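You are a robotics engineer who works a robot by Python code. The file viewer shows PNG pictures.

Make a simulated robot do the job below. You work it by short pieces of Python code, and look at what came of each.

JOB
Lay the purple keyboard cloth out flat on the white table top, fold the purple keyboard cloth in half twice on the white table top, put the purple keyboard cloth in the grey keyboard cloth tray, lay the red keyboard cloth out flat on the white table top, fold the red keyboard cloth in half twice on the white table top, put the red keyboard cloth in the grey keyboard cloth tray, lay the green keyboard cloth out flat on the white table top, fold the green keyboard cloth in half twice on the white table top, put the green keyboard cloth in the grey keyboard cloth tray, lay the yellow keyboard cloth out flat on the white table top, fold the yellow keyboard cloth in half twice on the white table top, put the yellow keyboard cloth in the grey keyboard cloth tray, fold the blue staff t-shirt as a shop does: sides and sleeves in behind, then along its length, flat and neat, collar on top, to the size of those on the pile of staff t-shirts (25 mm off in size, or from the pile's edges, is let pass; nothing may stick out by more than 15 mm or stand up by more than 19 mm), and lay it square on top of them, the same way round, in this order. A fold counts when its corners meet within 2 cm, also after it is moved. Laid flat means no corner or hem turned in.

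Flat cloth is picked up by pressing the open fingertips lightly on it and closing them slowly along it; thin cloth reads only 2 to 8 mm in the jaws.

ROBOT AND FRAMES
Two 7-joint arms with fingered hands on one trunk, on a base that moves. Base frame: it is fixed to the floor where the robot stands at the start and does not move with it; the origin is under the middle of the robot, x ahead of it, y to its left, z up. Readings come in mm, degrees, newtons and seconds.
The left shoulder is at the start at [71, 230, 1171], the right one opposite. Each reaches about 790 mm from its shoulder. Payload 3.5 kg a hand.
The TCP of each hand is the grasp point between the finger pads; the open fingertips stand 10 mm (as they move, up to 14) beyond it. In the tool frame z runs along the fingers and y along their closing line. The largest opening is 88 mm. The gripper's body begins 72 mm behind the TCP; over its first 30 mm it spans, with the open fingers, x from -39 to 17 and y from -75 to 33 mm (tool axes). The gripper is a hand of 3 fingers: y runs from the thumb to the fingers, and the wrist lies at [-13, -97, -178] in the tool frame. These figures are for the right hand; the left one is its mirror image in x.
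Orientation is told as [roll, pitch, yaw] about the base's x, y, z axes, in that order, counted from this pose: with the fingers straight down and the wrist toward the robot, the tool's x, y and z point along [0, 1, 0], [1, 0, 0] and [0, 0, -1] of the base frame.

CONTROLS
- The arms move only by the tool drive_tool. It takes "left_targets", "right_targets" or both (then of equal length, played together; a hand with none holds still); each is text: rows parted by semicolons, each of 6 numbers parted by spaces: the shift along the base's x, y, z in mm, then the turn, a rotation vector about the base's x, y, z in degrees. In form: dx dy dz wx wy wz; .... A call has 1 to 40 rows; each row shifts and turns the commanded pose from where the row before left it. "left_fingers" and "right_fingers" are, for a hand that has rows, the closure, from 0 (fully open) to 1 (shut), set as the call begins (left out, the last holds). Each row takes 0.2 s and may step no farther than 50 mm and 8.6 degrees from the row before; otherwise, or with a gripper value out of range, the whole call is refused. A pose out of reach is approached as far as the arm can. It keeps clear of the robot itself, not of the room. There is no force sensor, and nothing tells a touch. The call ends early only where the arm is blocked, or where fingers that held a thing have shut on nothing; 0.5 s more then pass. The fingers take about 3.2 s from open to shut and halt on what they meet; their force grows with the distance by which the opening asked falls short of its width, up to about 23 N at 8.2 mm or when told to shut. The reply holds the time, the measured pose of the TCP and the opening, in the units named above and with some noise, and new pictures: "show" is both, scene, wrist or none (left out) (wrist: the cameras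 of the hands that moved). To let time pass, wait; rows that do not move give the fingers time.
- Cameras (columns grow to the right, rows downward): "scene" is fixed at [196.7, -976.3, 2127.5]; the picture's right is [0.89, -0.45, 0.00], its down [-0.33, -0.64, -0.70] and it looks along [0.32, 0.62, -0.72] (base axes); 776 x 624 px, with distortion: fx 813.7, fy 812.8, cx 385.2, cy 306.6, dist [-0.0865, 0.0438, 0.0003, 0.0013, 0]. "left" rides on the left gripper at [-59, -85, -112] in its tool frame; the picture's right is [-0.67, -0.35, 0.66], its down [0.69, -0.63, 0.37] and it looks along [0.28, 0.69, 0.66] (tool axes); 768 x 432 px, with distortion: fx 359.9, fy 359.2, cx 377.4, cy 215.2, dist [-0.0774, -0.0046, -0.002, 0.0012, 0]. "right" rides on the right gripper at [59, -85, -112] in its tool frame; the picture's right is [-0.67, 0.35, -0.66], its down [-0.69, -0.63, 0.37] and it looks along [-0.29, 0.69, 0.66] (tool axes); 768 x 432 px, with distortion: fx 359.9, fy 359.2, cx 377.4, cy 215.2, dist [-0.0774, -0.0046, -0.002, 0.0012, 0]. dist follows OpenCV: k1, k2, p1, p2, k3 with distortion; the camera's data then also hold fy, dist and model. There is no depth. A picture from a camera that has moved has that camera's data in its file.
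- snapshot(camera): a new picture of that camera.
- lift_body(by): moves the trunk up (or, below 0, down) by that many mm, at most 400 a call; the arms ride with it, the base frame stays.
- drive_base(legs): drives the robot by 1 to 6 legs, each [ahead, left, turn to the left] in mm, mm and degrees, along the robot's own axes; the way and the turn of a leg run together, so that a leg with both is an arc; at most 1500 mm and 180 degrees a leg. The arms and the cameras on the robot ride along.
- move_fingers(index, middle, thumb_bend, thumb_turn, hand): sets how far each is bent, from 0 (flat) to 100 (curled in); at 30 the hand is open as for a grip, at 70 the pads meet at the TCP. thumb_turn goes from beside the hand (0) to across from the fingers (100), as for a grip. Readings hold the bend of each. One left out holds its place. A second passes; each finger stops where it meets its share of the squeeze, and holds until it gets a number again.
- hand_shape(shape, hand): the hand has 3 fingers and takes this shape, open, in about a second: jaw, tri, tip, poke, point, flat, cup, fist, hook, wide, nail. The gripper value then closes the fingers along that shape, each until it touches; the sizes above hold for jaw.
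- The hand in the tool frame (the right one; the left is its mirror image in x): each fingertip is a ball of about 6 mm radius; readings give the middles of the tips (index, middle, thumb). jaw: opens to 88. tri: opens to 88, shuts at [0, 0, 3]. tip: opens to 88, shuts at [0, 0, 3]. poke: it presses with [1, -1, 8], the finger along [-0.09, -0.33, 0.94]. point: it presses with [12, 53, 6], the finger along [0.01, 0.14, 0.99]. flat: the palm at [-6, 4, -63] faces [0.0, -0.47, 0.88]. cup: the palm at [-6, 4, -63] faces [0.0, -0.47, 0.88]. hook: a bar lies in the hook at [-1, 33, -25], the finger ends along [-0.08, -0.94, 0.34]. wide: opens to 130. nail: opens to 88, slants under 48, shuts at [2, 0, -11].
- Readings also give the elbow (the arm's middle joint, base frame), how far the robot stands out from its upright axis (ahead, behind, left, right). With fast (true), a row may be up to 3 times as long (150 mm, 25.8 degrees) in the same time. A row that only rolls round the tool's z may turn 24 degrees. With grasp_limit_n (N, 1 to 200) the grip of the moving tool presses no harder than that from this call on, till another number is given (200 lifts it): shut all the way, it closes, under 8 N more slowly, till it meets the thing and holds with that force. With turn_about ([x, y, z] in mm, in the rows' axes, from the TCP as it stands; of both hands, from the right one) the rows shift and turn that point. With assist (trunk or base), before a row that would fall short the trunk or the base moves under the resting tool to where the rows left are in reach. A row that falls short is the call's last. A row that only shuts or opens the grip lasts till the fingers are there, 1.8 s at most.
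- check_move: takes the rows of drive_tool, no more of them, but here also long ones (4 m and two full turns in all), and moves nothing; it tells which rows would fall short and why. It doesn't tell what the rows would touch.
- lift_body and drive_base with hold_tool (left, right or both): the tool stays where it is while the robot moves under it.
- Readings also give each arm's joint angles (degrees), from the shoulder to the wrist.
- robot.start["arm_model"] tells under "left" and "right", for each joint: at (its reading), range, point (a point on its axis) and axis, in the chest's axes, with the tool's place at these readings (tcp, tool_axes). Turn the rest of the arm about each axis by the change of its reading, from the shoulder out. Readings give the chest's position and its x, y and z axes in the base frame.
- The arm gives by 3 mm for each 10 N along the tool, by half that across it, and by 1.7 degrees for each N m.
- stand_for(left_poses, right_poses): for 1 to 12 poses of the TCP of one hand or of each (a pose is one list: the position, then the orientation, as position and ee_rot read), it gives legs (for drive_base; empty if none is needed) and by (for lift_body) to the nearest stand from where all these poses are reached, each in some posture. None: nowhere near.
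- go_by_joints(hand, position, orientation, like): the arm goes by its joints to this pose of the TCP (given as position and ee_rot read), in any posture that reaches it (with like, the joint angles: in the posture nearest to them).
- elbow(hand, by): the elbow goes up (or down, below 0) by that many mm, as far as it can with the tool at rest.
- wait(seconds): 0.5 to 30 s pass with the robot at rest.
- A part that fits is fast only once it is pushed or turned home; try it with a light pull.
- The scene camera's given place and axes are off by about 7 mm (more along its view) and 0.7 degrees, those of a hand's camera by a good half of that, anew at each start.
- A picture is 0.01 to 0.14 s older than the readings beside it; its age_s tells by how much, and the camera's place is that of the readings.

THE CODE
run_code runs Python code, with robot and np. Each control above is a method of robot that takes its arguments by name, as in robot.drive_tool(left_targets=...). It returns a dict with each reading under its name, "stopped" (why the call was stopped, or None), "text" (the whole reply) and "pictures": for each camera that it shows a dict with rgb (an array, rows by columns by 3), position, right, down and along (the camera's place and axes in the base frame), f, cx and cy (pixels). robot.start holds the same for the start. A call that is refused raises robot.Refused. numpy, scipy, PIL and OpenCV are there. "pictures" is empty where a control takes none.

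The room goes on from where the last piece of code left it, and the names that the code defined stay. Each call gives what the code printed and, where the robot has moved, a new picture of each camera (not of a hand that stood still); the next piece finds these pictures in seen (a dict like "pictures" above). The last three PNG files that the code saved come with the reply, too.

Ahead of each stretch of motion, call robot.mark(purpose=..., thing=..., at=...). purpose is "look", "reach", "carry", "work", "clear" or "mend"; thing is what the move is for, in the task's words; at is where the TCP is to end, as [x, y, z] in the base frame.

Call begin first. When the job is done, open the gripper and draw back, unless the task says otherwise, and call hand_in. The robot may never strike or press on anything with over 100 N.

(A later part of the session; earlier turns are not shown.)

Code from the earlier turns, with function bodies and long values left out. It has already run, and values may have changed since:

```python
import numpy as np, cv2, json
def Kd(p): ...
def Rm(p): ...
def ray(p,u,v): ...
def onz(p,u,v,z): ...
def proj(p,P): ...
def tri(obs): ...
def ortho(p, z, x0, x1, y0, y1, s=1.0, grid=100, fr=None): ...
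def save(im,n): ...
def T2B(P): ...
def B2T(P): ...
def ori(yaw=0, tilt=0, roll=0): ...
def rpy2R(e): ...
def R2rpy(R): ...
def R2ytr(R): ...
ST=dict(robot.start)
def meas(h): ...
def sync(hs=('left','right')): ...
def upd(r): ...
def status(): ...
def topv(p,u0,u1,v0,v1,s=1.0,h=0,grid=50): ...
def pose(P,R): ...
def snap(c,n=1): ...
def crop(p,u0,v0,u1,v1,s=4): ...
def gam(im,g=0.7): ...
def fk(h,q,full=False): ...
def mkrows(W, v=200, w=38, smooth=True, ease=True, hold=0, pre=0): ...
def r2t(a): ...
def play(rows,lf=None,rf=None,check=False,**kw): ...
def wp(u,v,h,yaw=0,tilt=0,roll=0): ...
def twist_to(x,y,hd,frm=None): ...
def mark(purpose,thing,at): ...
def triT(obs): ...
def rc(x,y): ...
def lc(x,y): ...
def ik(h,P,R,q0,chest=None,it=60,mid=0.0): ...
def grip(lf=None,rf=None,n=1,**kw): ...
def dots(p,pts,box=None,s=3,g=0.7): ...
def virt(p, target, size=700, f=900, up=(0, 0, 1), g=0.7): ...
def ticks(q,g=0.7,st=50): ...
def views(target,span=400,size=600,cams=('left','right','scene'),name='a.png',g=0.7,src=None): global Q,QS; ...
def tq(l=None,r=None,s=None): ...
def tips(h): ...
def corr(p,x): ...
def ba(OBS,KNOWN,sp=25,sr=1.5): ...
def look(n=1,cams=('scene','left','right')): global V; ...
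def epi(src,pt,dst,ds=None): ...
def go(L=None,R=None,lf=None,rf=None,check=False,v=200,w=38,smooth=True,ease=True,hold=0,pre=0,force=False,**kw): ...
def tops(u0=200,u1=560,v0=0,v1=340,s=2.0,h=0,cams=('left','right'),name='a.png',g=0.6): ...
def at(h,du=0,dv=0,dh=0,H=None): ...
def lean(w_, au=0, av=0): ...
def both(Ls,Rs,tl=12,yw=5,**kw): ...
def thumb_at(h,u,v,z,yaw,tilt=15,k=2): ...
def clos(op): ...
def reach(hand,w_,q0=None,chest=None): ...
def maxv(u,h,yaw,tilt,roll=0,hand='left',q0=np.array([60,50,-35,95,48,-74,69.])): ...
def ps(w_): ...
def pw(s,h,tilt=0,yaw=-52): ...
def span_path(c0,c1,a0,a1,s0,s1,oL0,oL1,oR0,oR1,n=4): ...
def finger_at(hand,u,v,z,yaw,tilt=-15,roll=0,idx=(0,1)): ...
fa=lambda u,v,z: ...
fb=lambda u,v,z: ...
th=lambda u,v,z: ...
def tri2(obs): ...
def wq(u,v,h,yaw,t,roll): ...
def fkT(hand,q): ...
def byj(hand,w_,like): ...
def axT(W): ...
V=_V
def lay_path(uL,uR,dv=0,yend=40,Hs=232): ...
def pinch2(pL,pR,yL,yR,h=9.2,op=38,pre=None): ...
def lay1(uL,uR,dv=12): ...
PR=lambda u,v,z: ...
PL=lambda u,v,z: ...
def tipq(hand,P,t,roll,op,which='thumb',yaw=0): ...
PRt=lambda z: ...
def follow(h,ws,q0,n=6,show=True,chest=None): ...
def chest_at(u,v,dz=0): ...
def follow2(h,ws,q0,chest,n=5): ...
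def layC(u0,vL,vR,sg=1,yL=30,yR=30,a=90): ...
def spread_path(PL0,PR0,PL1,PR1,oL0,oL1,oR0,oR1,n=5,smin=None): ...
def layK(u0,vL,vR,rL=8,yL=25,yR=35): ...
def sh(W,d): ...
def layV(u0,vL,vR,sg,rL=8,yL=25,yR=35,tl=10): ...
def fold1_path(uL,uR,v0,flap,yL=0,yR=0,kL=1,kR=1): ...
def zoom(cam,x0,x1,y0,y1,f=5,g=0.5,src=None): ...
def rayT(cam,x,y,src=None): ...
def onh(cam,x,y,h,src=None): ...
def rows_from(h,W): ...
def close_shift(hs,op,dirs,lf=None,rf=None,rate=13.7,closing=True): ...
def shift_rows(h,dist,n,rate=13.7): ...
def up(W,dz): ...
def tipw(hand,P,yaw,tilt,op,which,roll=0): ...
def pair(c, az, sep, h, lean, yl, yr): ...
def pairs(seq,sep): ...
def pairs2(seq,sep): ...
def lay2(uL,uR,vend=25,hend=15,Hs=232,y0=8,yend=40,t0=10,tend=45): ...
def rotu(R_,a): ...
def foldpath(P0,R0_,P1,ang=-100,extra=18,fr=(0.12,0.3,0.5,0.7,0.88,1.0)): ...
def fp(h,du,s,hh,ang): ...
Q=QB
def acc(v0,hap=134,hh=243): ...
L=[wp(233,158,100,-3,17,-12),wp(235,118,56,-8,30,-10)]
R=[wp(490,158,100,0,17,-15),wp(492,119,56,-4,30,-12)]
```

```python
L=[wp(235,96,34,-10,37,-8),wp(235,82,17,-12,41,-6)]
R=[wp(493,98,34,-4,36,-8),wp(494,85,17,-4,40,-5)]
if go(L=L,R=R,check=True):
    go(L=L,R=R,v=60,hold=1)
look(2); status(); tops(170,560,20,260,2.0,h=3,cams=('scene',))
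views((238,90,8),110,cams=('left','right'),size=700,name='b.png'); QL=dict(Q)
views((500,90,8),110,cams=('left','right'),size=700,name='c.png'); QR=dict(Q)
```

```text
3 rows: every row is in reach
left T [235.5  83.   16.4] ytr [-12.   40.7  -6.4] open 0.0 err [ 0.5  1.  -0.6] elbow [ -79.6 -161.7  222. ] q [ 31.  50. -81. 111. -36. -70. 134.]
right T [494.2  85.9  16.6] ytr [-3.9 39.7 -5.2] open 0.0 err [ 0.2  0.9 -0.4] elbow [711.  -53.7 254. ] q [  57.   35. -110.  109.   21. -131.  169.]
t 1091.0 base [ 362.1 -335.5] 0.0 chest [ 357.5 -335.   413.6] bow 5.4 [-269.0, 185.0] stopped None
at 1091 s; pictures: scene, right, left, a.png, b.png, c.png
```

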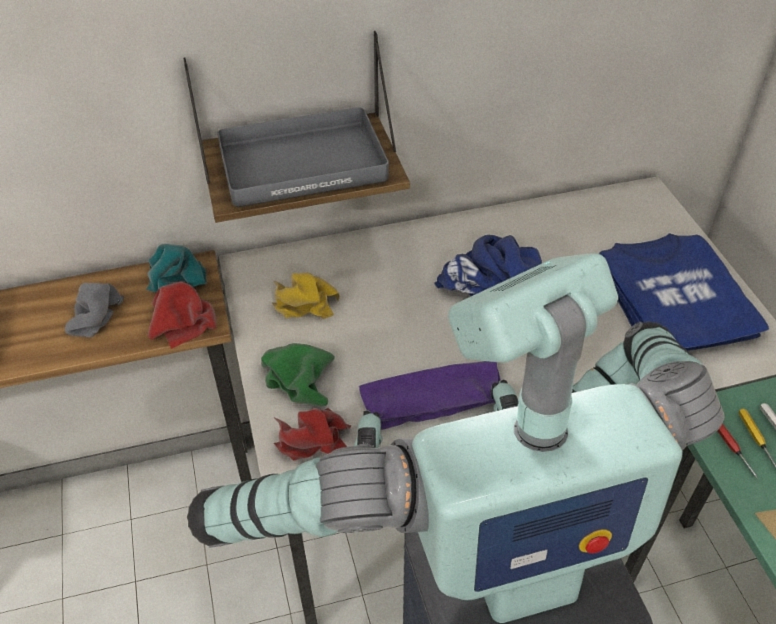

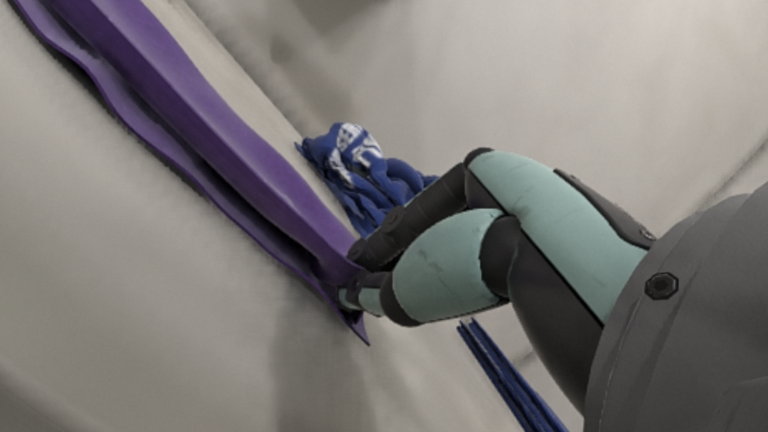

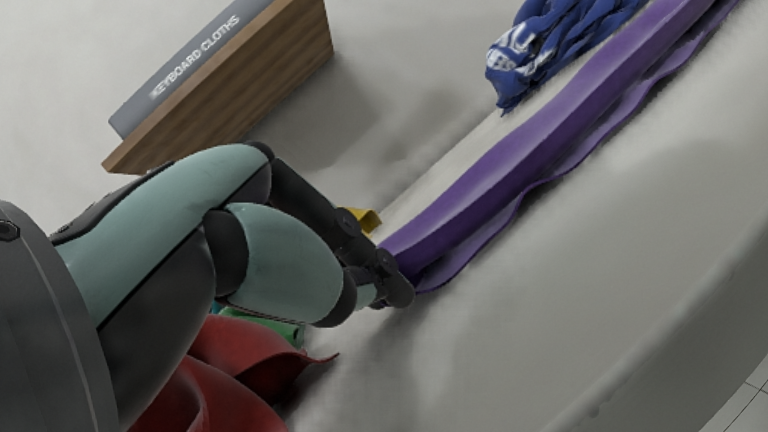

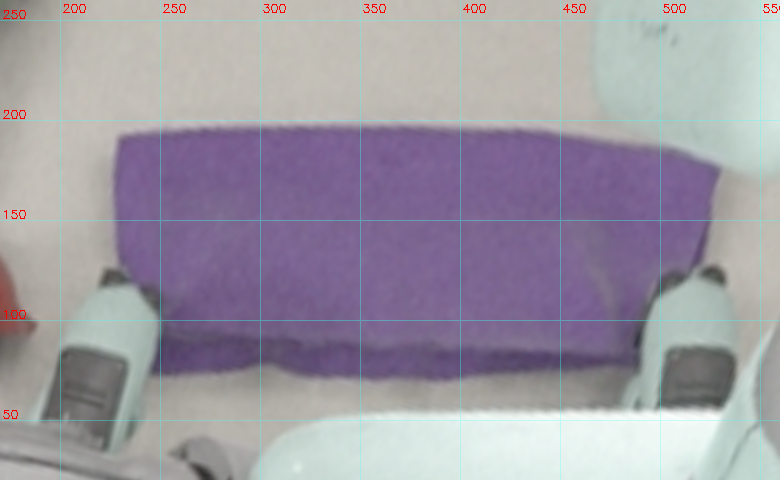

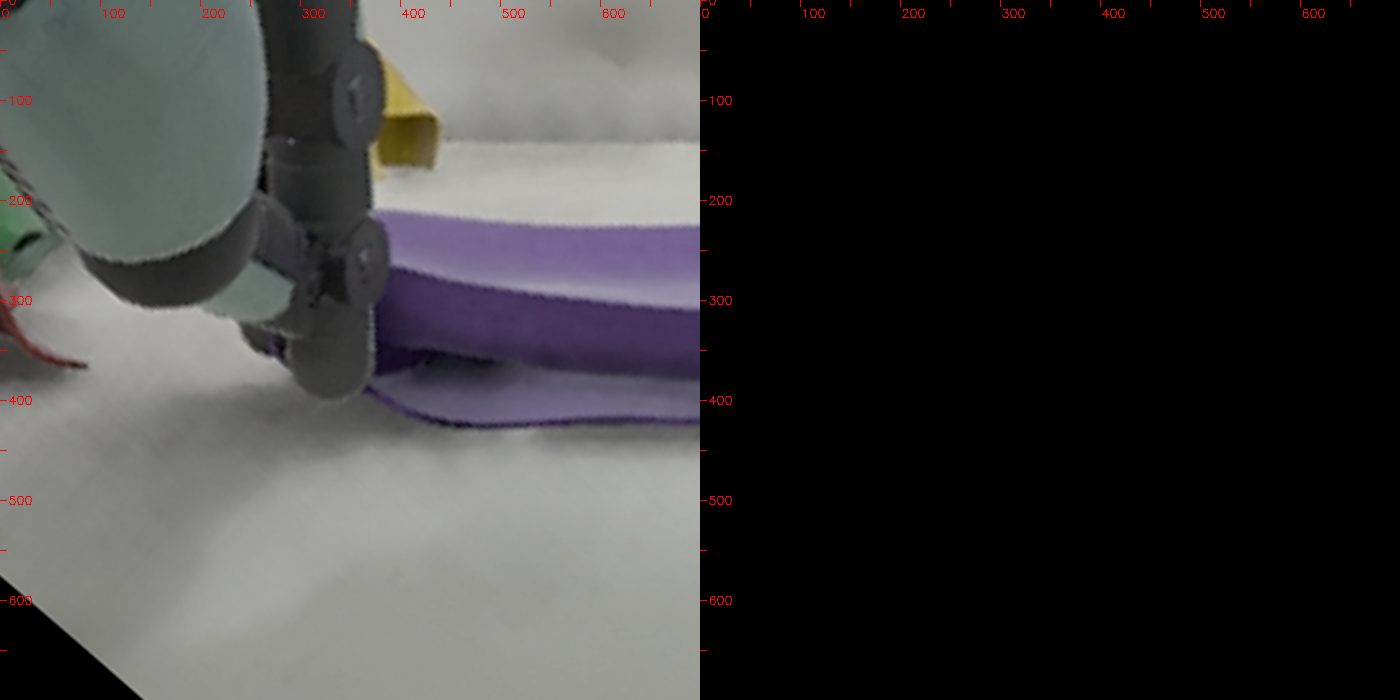

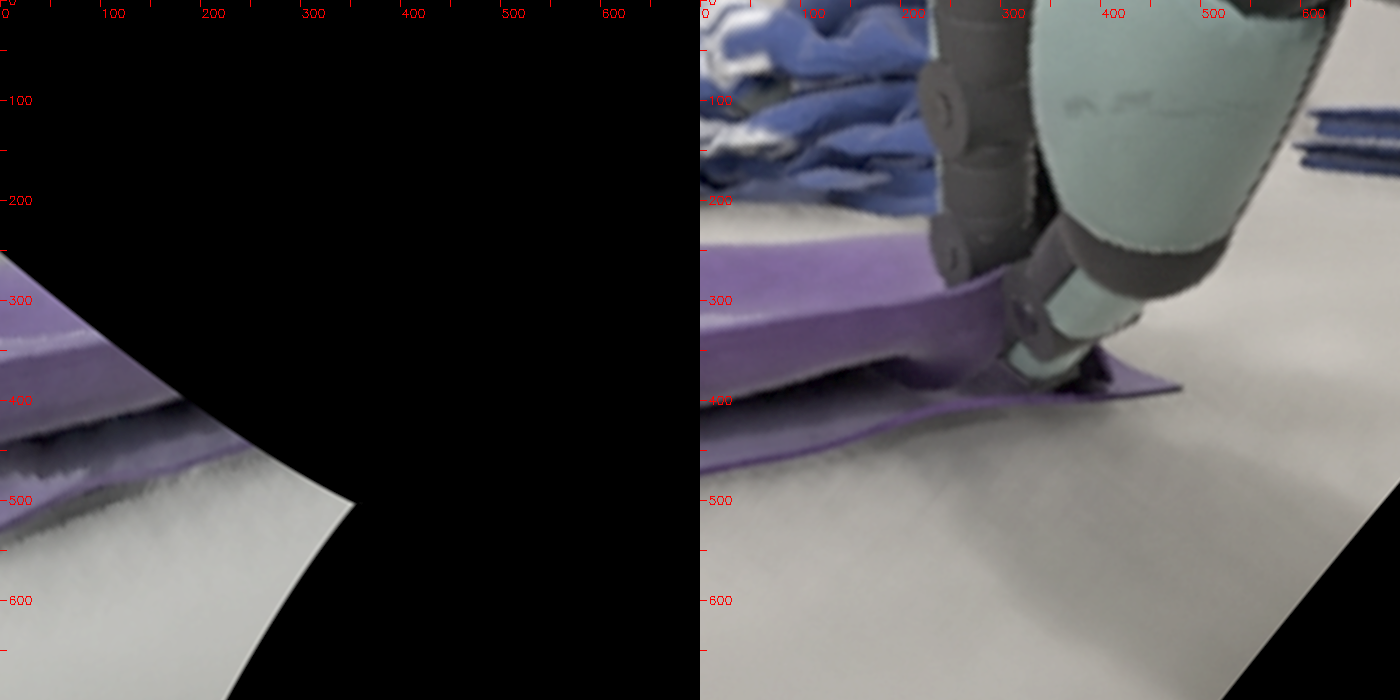

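```python
print([l for l in ST['text'].split('\n') if 'finger' in l or 'bend' in l])
print(tips('left'),tips('right'))
save(np.hstack([zoom('left',330,470,220,340,6,0.5),zoom('right',290,430,230,350,6,0.5)]),'a.png')
```

```text
['left_bend: [75.0, 70.0, 72.0, 100.0]', 'left_fingertips: [[-4.0, -10.2, -2.0], [10.9, 2.2, 5.2], [3.5, 3.0, -0.3]]', 'right_bend: [71.0, 71.0, 70.0, 100.0]', 'right_fingertips: [[4.3, 0.9, 3.3], [-9.7, 1.1, 4.1], [-1.8, -5.6, 3.4]]']
[[237.2  73.1  11.6]
 [226.7  90.8  13. ]
 [232.6  86.   18.3]] [[490.4  89.2  14.3]
 [504.4  88.1  14.8]
 [496.1  83.5  10.5]]
at 1091 s; pictures: a.png
```

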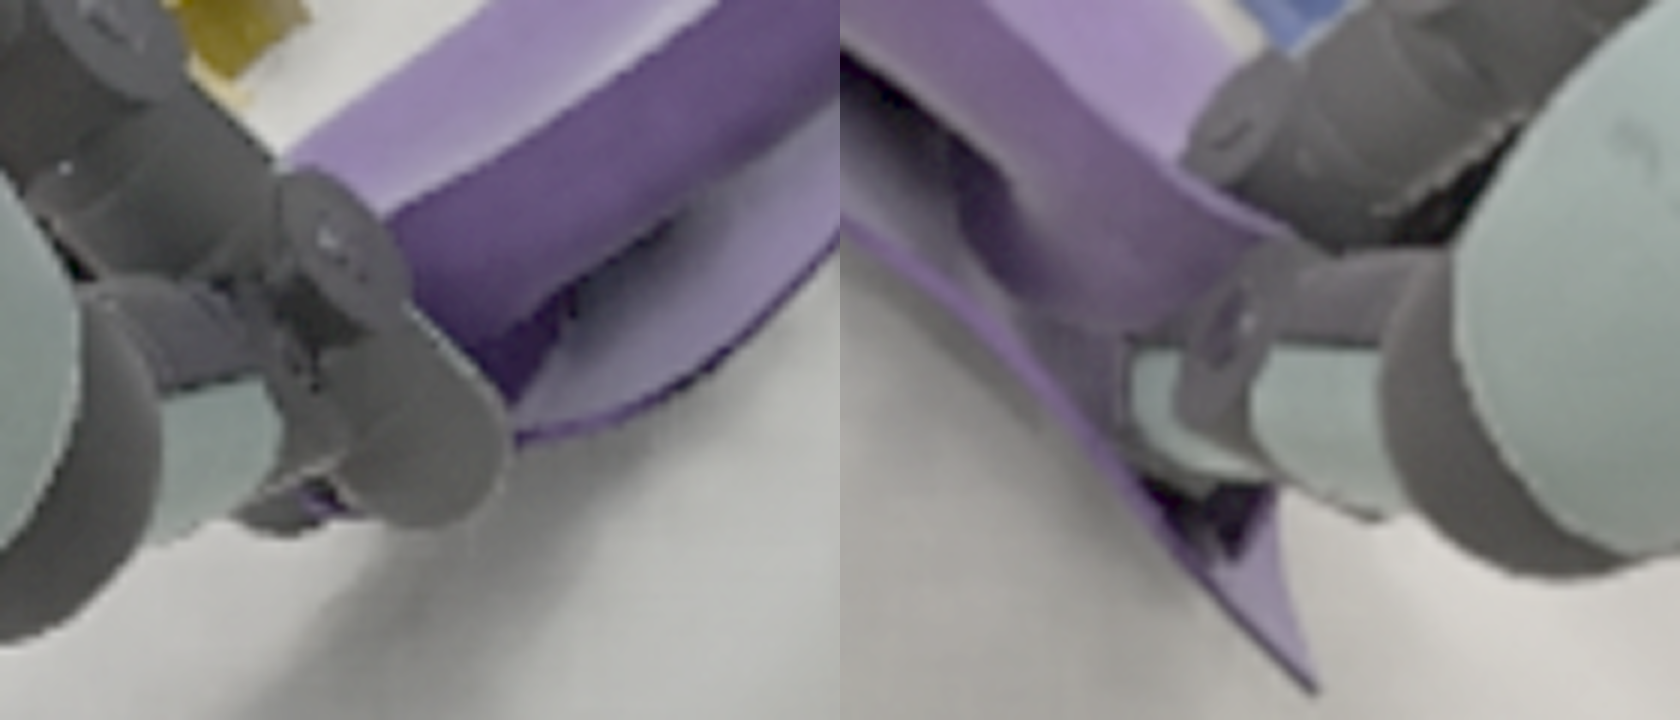

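```python
mark('clear','purple keyboard cloth',(225,45,45))
r=upd(robot.move_fingers(hand='right',index=50,middle=50,thumb_bend=70)); print(r['stopped'])
r=upd(robot.move_fingers(hand='left',index=75,middle=54,thumb_bend=70)); print(r['stopped'])
print(tips('left'),tips('right'))
go(L=[at('left',-2,-14,4),at('left',-6,-35,22)],R=[at('right',0,-16,3),at('right',0,-38,22)],v=50,hold=1)
look(2); status(); tops(170,560,20,260,2.0,h=3,cams=('scene',))
views((238,90,8),110,cams=('left',),size=700,name='b.png'); QL=dict(Q)
views((500,90,8),110,cams=('right',),size=700,name='c.png'); QR=dict(Q)
```

```text
None
None
[[237.2  75.7  16.6]
 [231.8 104.8  28.1]
 [230.2  83.7  13.7]] [[492.5 117.1  34.2]
 [505.3 107.9  33.6]
 [497.8  82.2  10. ]]
left T [229.5  48.5  38.4] ytr [-12.   40.7  -6.3] open 0.0 err [ 0.5  1.5 -0.6] elbow [ -97.3 -179.7  230. ] q [ 28.  53. -82. 120. -36. -74. 132.]
right T [494.   48.1  38.8] ytr [-4.  39.6 -5.1] open 20.4 err [-0.   1.1 -0.2] elbow [739.2 -95.9 226. ] q [  46.   39. -100.  118.   12. -134.  158.]
t 1095.3 base [ 362.1 -335.5] 0.0 chest [ 357.6 -335.3  413.7] bow 5.4 [-269.0, 185.0] stopped None
at 1095 s; pictures: scene, right, left, a.png, b.png, c.png
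```

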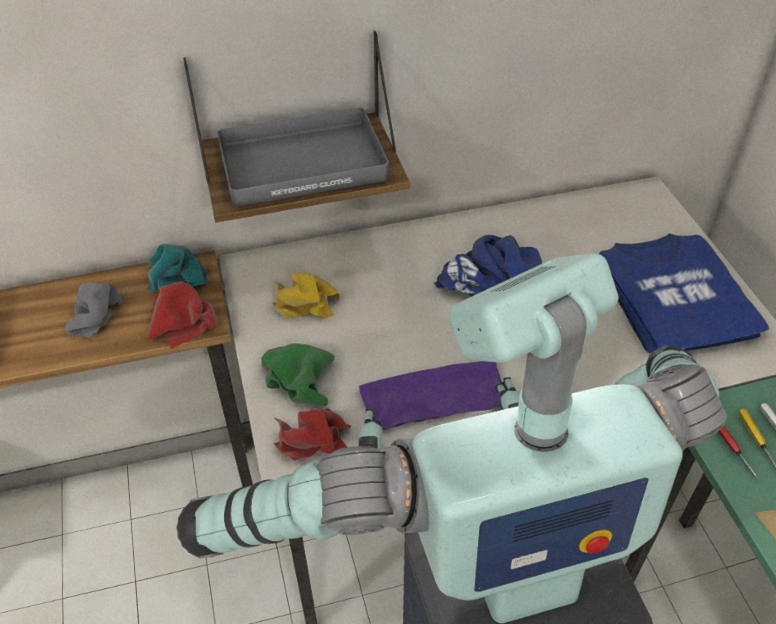

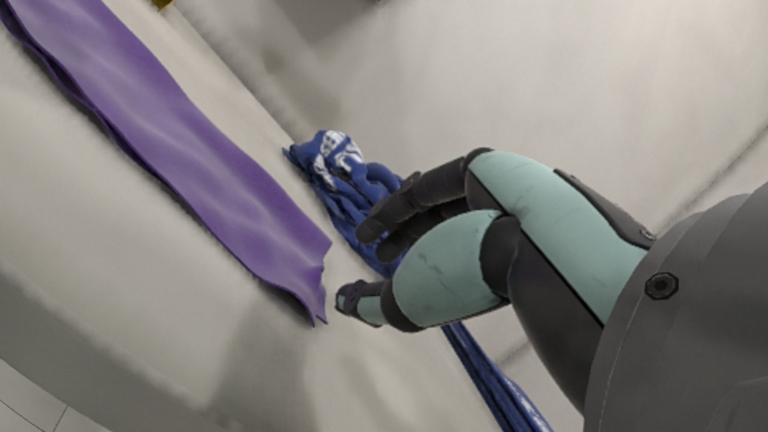

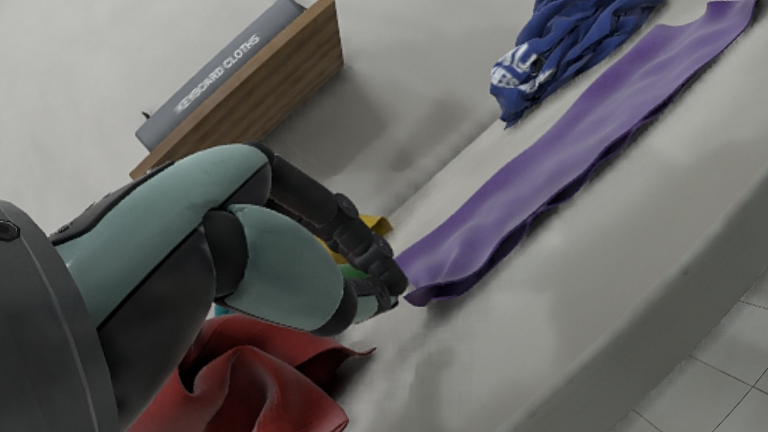

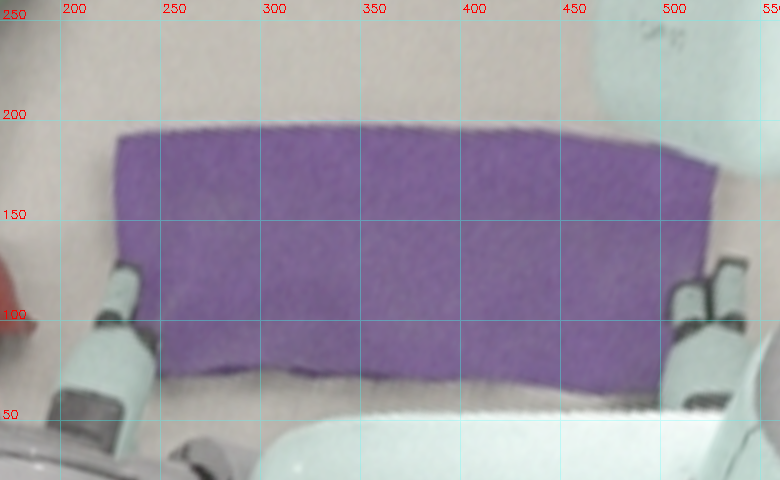

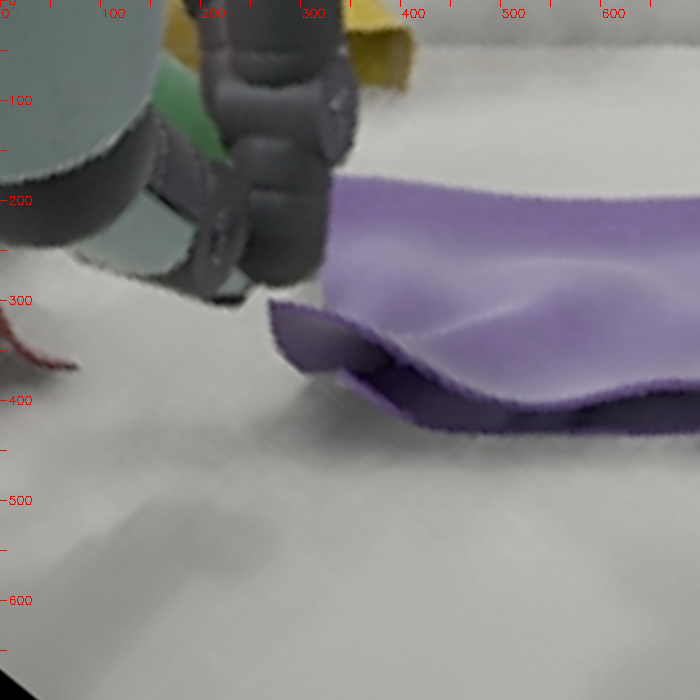

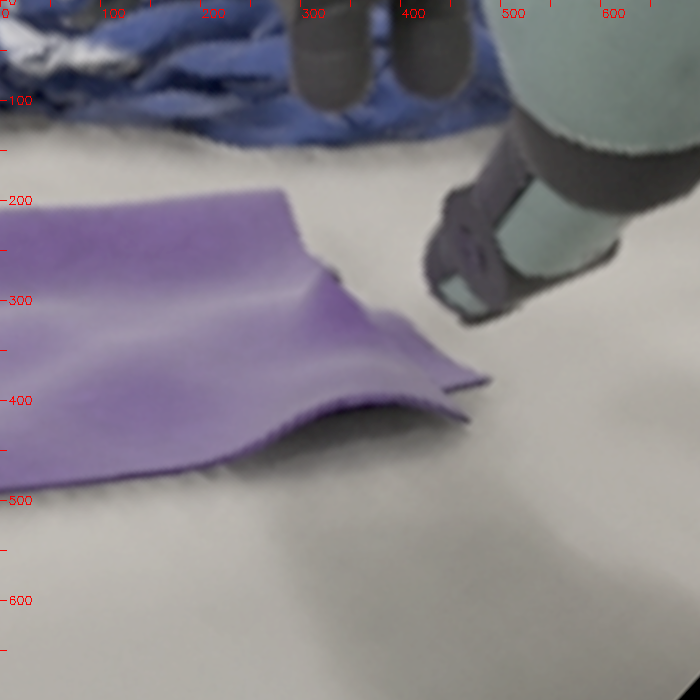

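```python
VA=V
L=[wp(232,60,65,-10,25,-4),wp(245,95,80,-5,5,0)]
R=[wp(496,60,70,25,22,0),wp(497,95,80,75,5,0)]
if go(L=L,R=R,check=True):
    mark('reach','purple keyboard cloth',(255,130,9))
    go(L=L,R=R,lf=1.0,rf=1.0,v=120,hold=1)
look(2); status(); tops(170,560,20,260,2.0,h=3)
views((232,80,8),90,size=600,name='b.png'); QL=dict(Q)
views((512,75,8),90,size=600,name='c.png'); QR=dict(Q)
```

```text
13 rows: every row is in reach
left T [244.9  96.2  79.1] ytr [-4.9  5.  -0.1] open 0.0 err [-0.1  1.2 -0.9] elbow [-56.3 -87.4 266. ] q [ 47.  48. -66. 123.  44. -96. 109.]
right T [496.4  96.2  79.8] ytr [74.8  4.9 -0.1] open 0.0 err [-0.6  1.2 -0.2] elbow [778.4 -38.6 451. ] q [  90.   61. -118.  107.  -42.   10.  114.]
t 1099.3 base [ 362.1 -335.5] 0.0 chest [ 358.1 -334.2  414.1] bow 5.4 [-269.0, 185.0] stopped None
at 1100 s; pictures: scene, right, left, a.png, b.png, c.png
```

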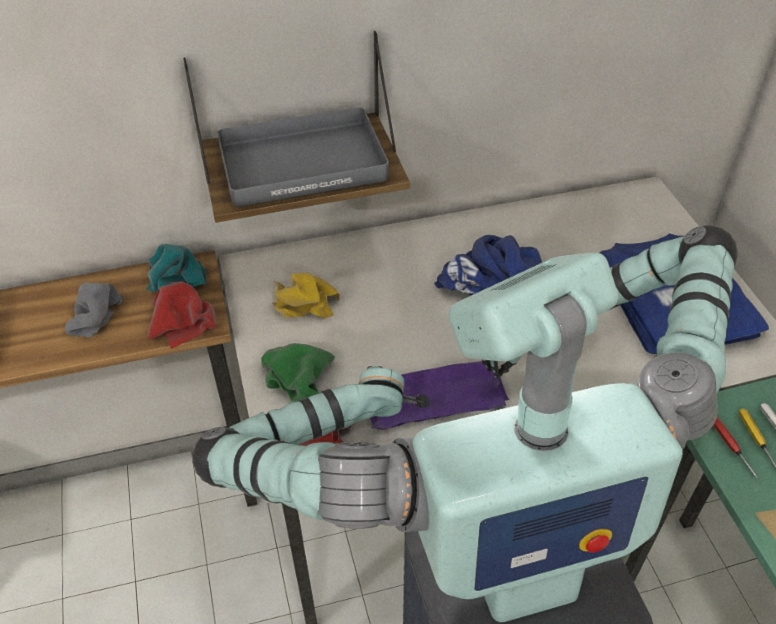

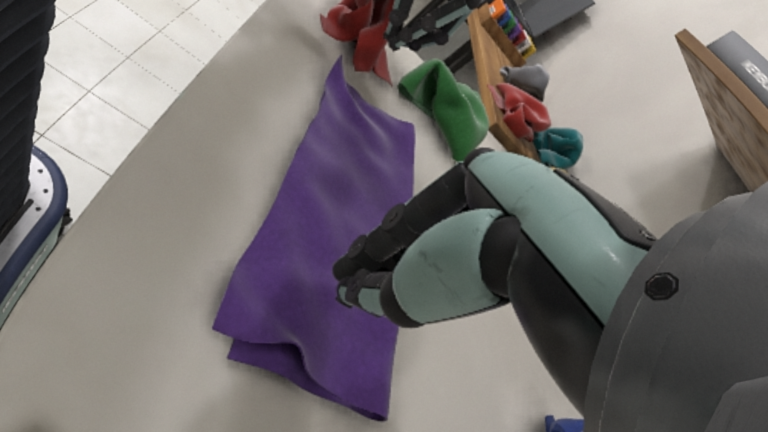

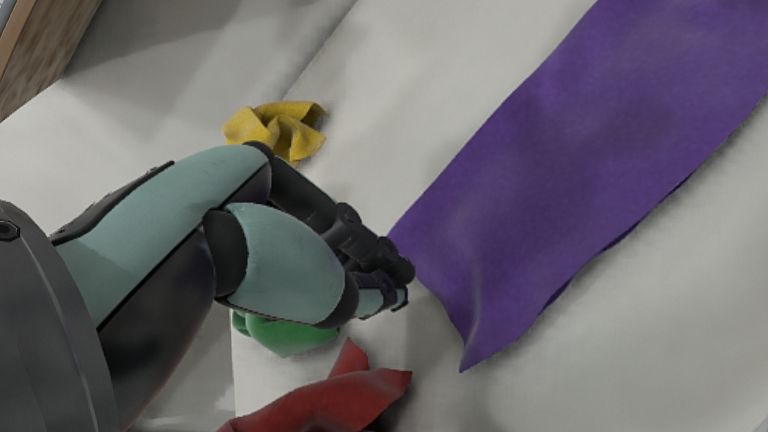

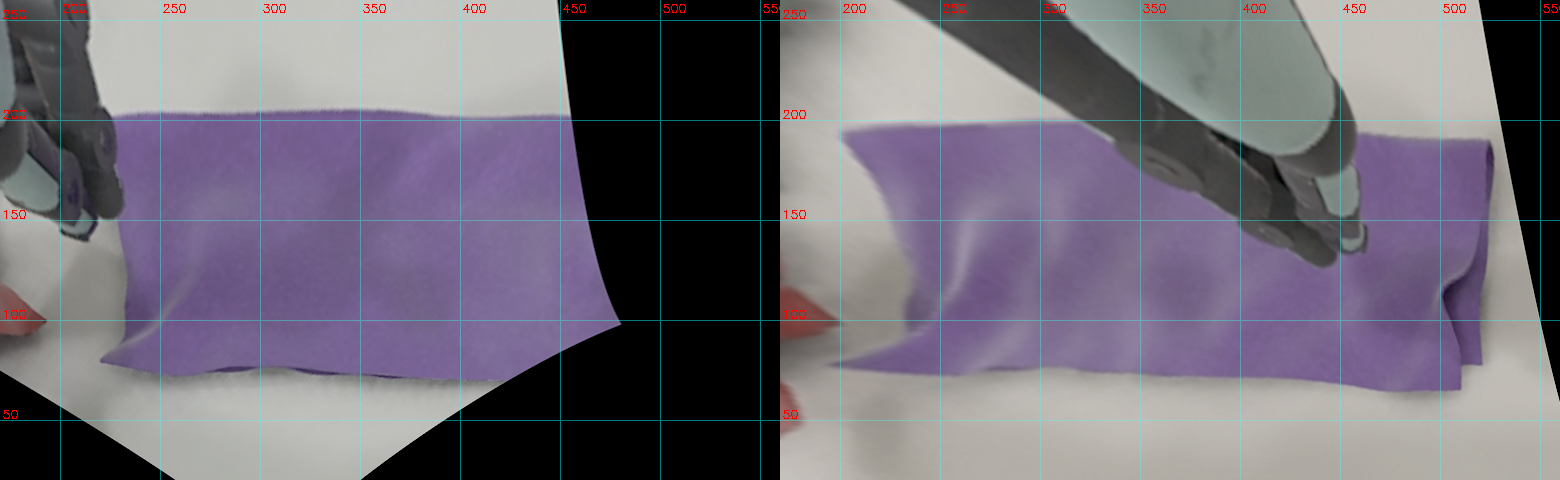

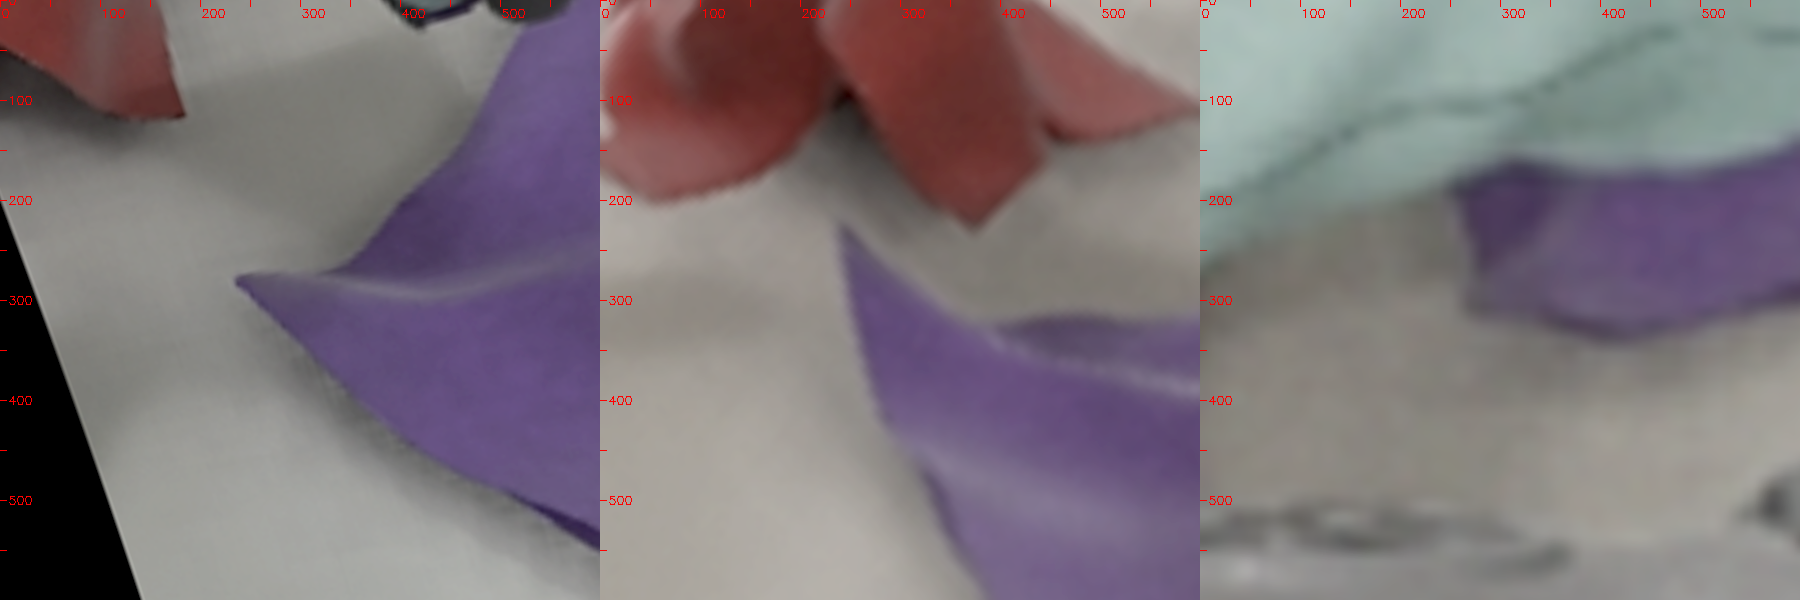

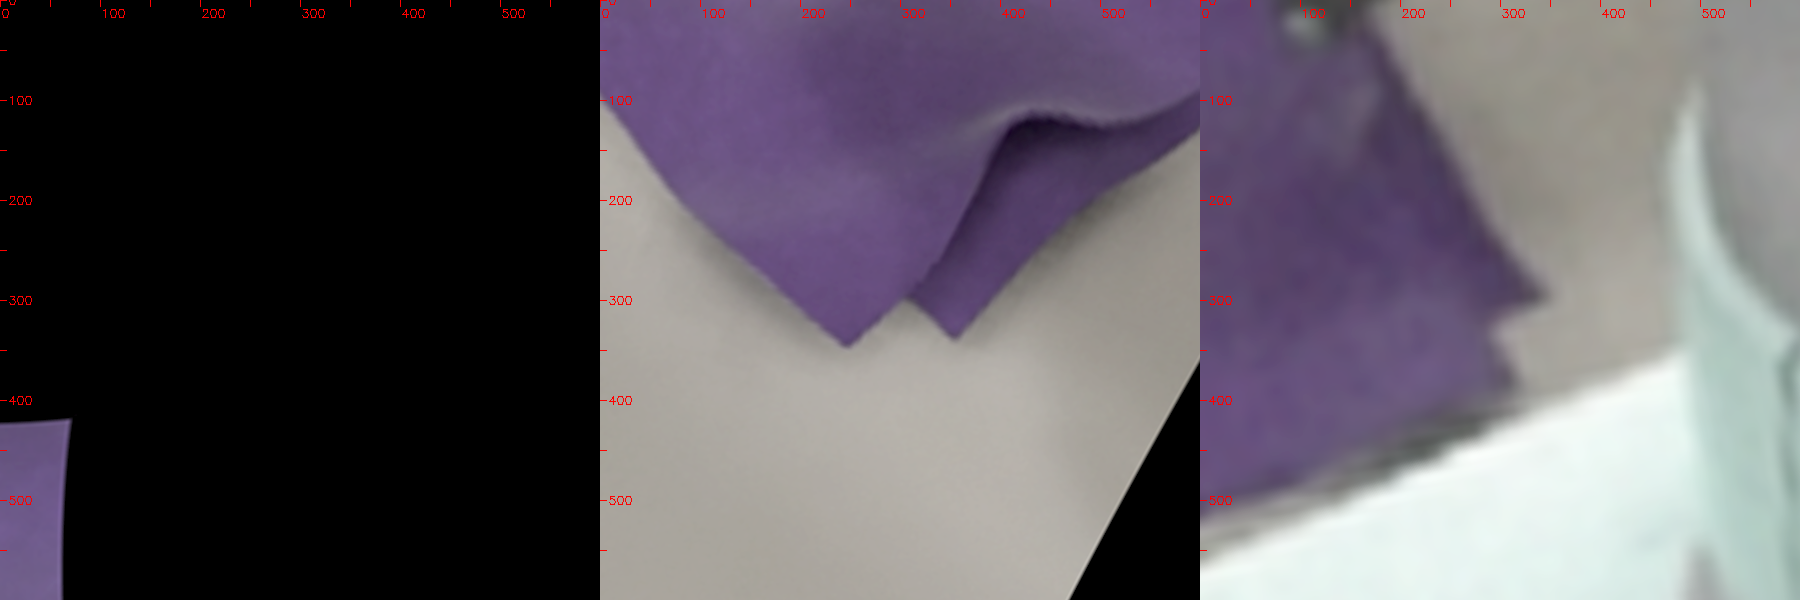

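```python
def spin(PL,PR,yL,yR,ang,c1,hh,n=6,tilt=0):
    PL=np.array(PL,float);PR=np.array(PR,float); c0=(PL+PR)/2; L=[];R=[]
    for k in range(n+1):
        t=k/n; a=np.radians(ang*t); M=np.array([[np.cos(a),-np.sin(a)],[np.sin(a),np.cos(a)]]); c=c0+(np.array(c1)-c0)*t
        L.append(wp(*(c+M@(PL-c0)),hh,yL+ang*t,tilt,0)); R.append(wp(*(c+M@(PR-c0)),hh,yR+ang*t,tilt,0))
    return L,R
L,R=spin((278,126),(450,124),-42,2,90.5,(370,98),10.3)
ok=go(L=[up(L[0],25)]+L,R=[up(R[0],25)]+R,check=True)
if ok:
    mark('reach','purple keyboard cloth',L[0])
    go(L=[up(L[0],25),L[0]],R=[up(R[0],25),R[0]],v=[150,40],hold=1)
    status(); print(tips('left'),tips('right'))
    look(1); tops(170,560,20,260,2.0,h=3)
```

```text
24 rows: every row is in reach
left T [277.7 127.4   9.9] ytr [-41.8   0.2   0. ] open 0.0 err [-0.3  1.4 -0.4] elbow [-38.9 -58.2 288. ] q [ 56.  46. -78. 101.  49. -48.  54.]
right T [449.3 124.6  10.8] ytr [ 2.1 -0.1  0.1] open 0.0 err [-0.7  0.6  0.5] elbow [664.7  16.3 399. ] q [  88.   35. -119.  105.   45.  -67.  141.]
t 1106.0 base [ 362.1 -335.5] 0.0 chest [ 357.7 -334.3  413.7] bow 5.4 [-269.0, 185.0] stopped None
[[278.7 121.8   8.7]
 [272.5 138.5   7.9]
 [280.3 133.9   9.4]] [[444.2 123.2   9.6]
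 [456.6 128.9   7. ]
 [450.4 128.8   9.4]]
at 1107 s; pictures: scene, right, left, a.png
```

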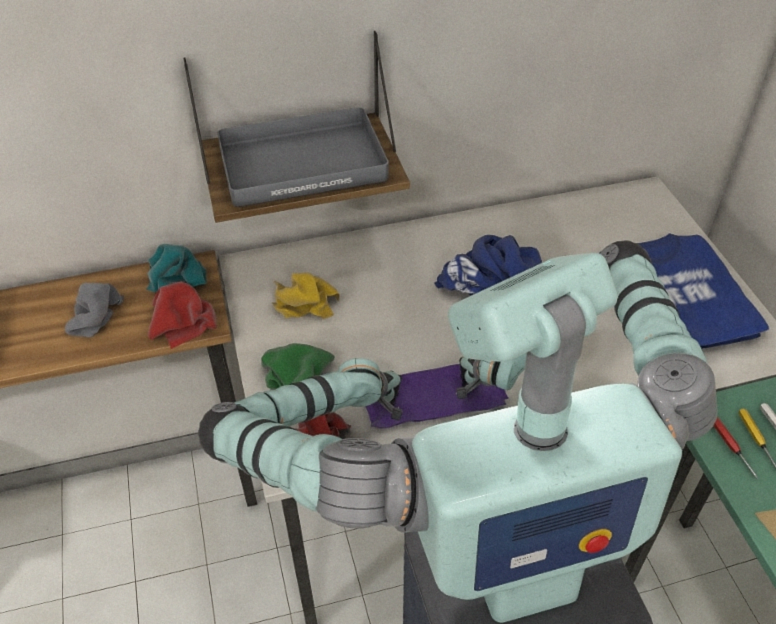

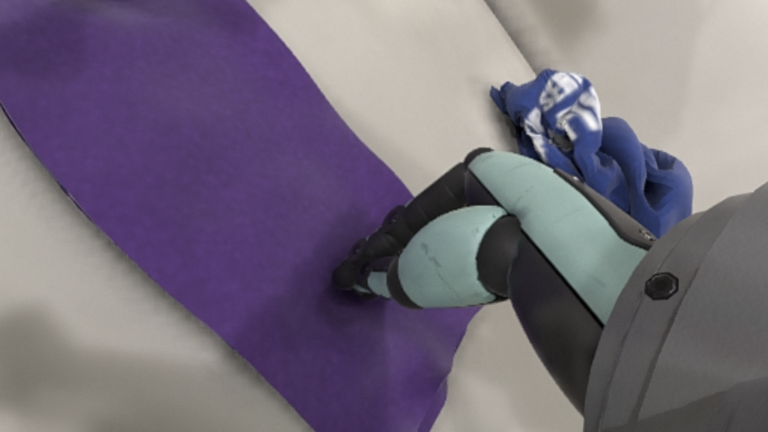

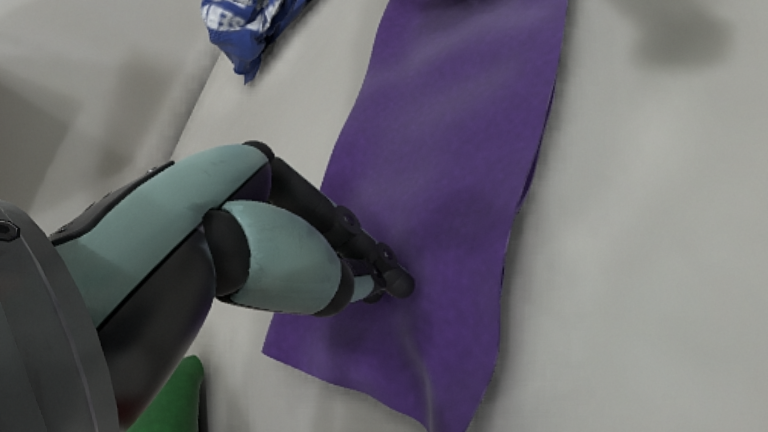

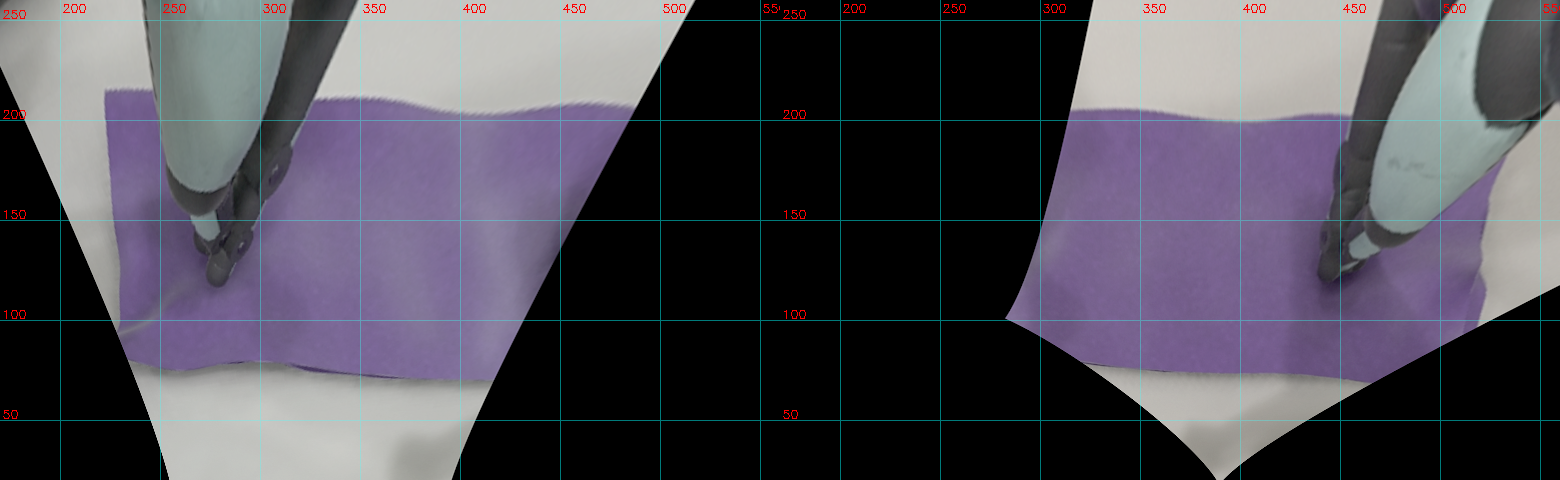

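```python
L=[up(w_,-1.0) for w_ in L]; R=[up(w_,-0.7) for w_ in R]
mark('work','purple keyboard cloth',L[-1])
go(L=L,R=R,v=90,w=26,hold=1)
status(); print(tips('left'),tips('right'))
look(2); tops(250,480,-70,300,2.0,h=3,cams=('left','right','scene'))
```

```text
left T [370.5  13.    9.4] ytr [48.2  0.2  0.2] open 0.0 err [0.7 1.  0.1] elbow [ 179.3 -183.2  136. ] q [  26.   -5.  -56.   92.   48. -163.  172.]
right T [370.6 184.8  10.4] ytr [92.3 -0.1  0.1] open 0.0 err [0.4 0.8 0.8] elbow [586.8  22.5 382. ] q [  90.   20. -127.   55.   -8.   39.   72.]
t 1111.3 base [ 362.1 -335.5] 0.0 chest [ 358.6 -335.   413.8] bow 5.4 [-269.0, 185.0] stopped None
[[376.2  13.9   8.7]
 [359.7   7.8   7.8]
 [363.7  14.4   9.5]] [[372.1 179.7   9.2]
 [366.7 193.5   9.2]
 [366.1 186.3   8.9]]
at 1112 s; pictures: scene, right, left, a.png
```

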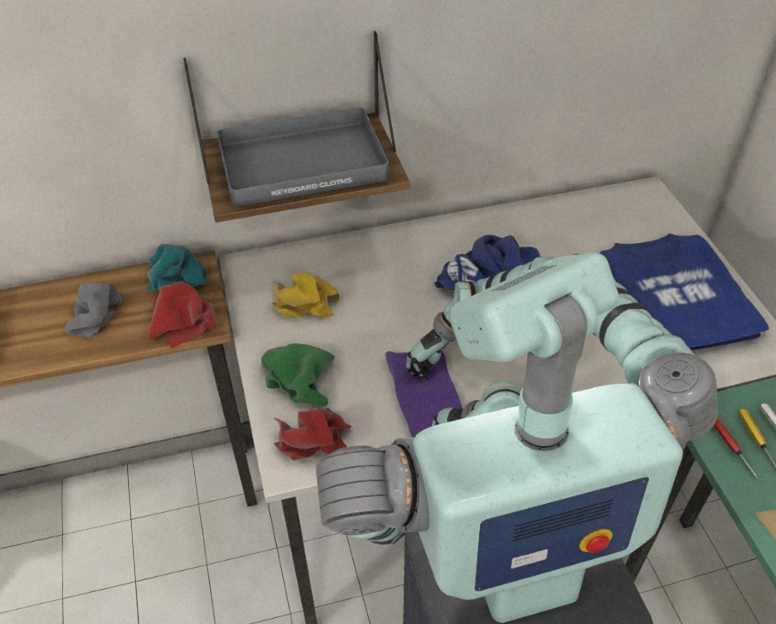

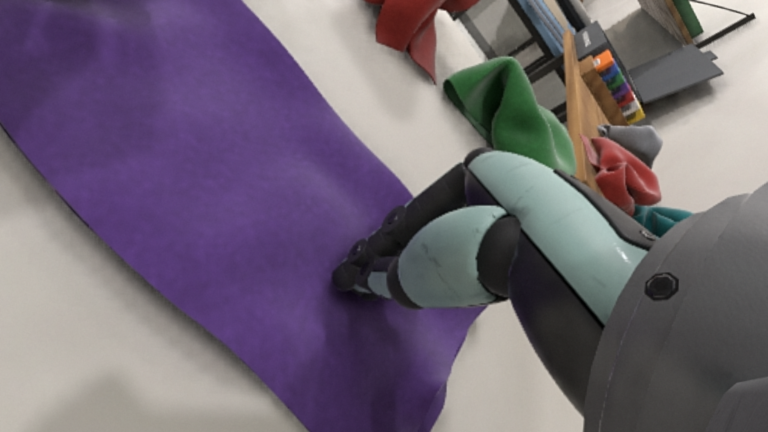

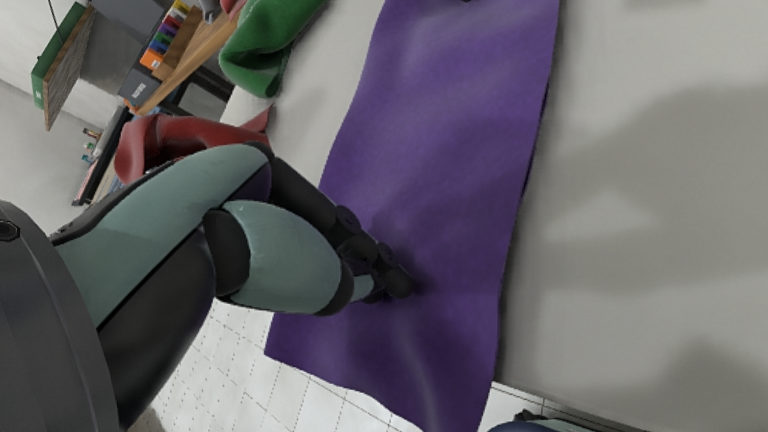

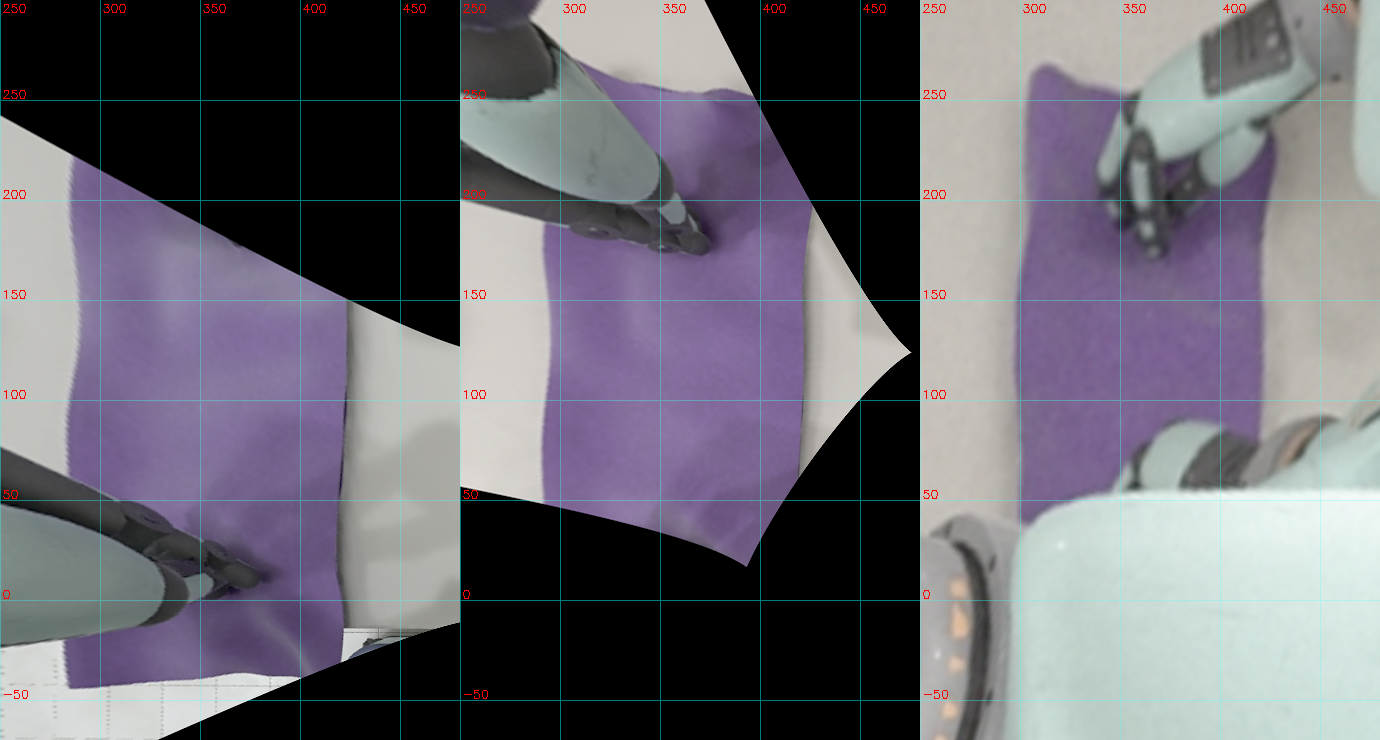

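```python
go(L=at('left',0,-6,0),R=at('right',0,-6,0),v=30)
L=[at('left',0,0,30),wp(330,0,75,10,15,0),wp(285,-15,60,-25,42,0),wp(268,-24,22,-40,58,0),wp(268,-24,6,-40,60,0)]
R=[at('right',0,0,30),wp(395,130,80,75,15,0),wp(440,20,65,50,42,0),wp(455,-24,22,40,58,0),wp(455,-24,6,40,60,0)]
if go(L=L,R=R,check=True):
    mark('reach','purple keyboard cloth',(322,-23,5))
    go(L=L[:3],R=R[:3],v=150,lf=None)
    go(L=L[3:],R=R[3:],lf=clos(50),rf=clos(50),v=60,hold=2)
status(); print(tips('left'),tips('right'))
look(2); views((360,-25,5),200,cams=('left','right'),size=850)
```

```text
17 rows: left hand would fall short: row 1 (row 1: the arm would meet the robot's body; short by 17.0 mm and 0.0 degrees; another posture of the arm reaches the last pose; with assist the robot looks for a place from which the rows are in reach)
left T [370.5   7.3   9.7] ytr [48.2  0.2  0.2] open 0.0 err [0.8 1.3 0.4] elbow [ 179.5 -189.3  133. ] q [  24.   -6.  -56.   93.   48. -163.  172.]
right T [370.1 179.5  10.4] ytr [92.3 -0.   0. ] open 0.0 err [-0.1  1.5  0.8] elbow [590.7  23.3 385. ] q [  91.   20. -127.   58.   -8.   37.   72.]
t 1115.0 base [ 362.1 -335.5] 0.0 chest [ 358.5 -334.8  413.7] bow 5.4 [-269.0, 185.0] stopped None
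[[376.3   8.2   9. ]
 [359.8   2.1   8.1]
 [365.    9.4   9.9]] [[371.5 174.3   9.2]
 [366.2 188.2   9.2]
 [365.6 181.    8.9]]
at 1116 s; pictures: scene, right, left, a.png
```

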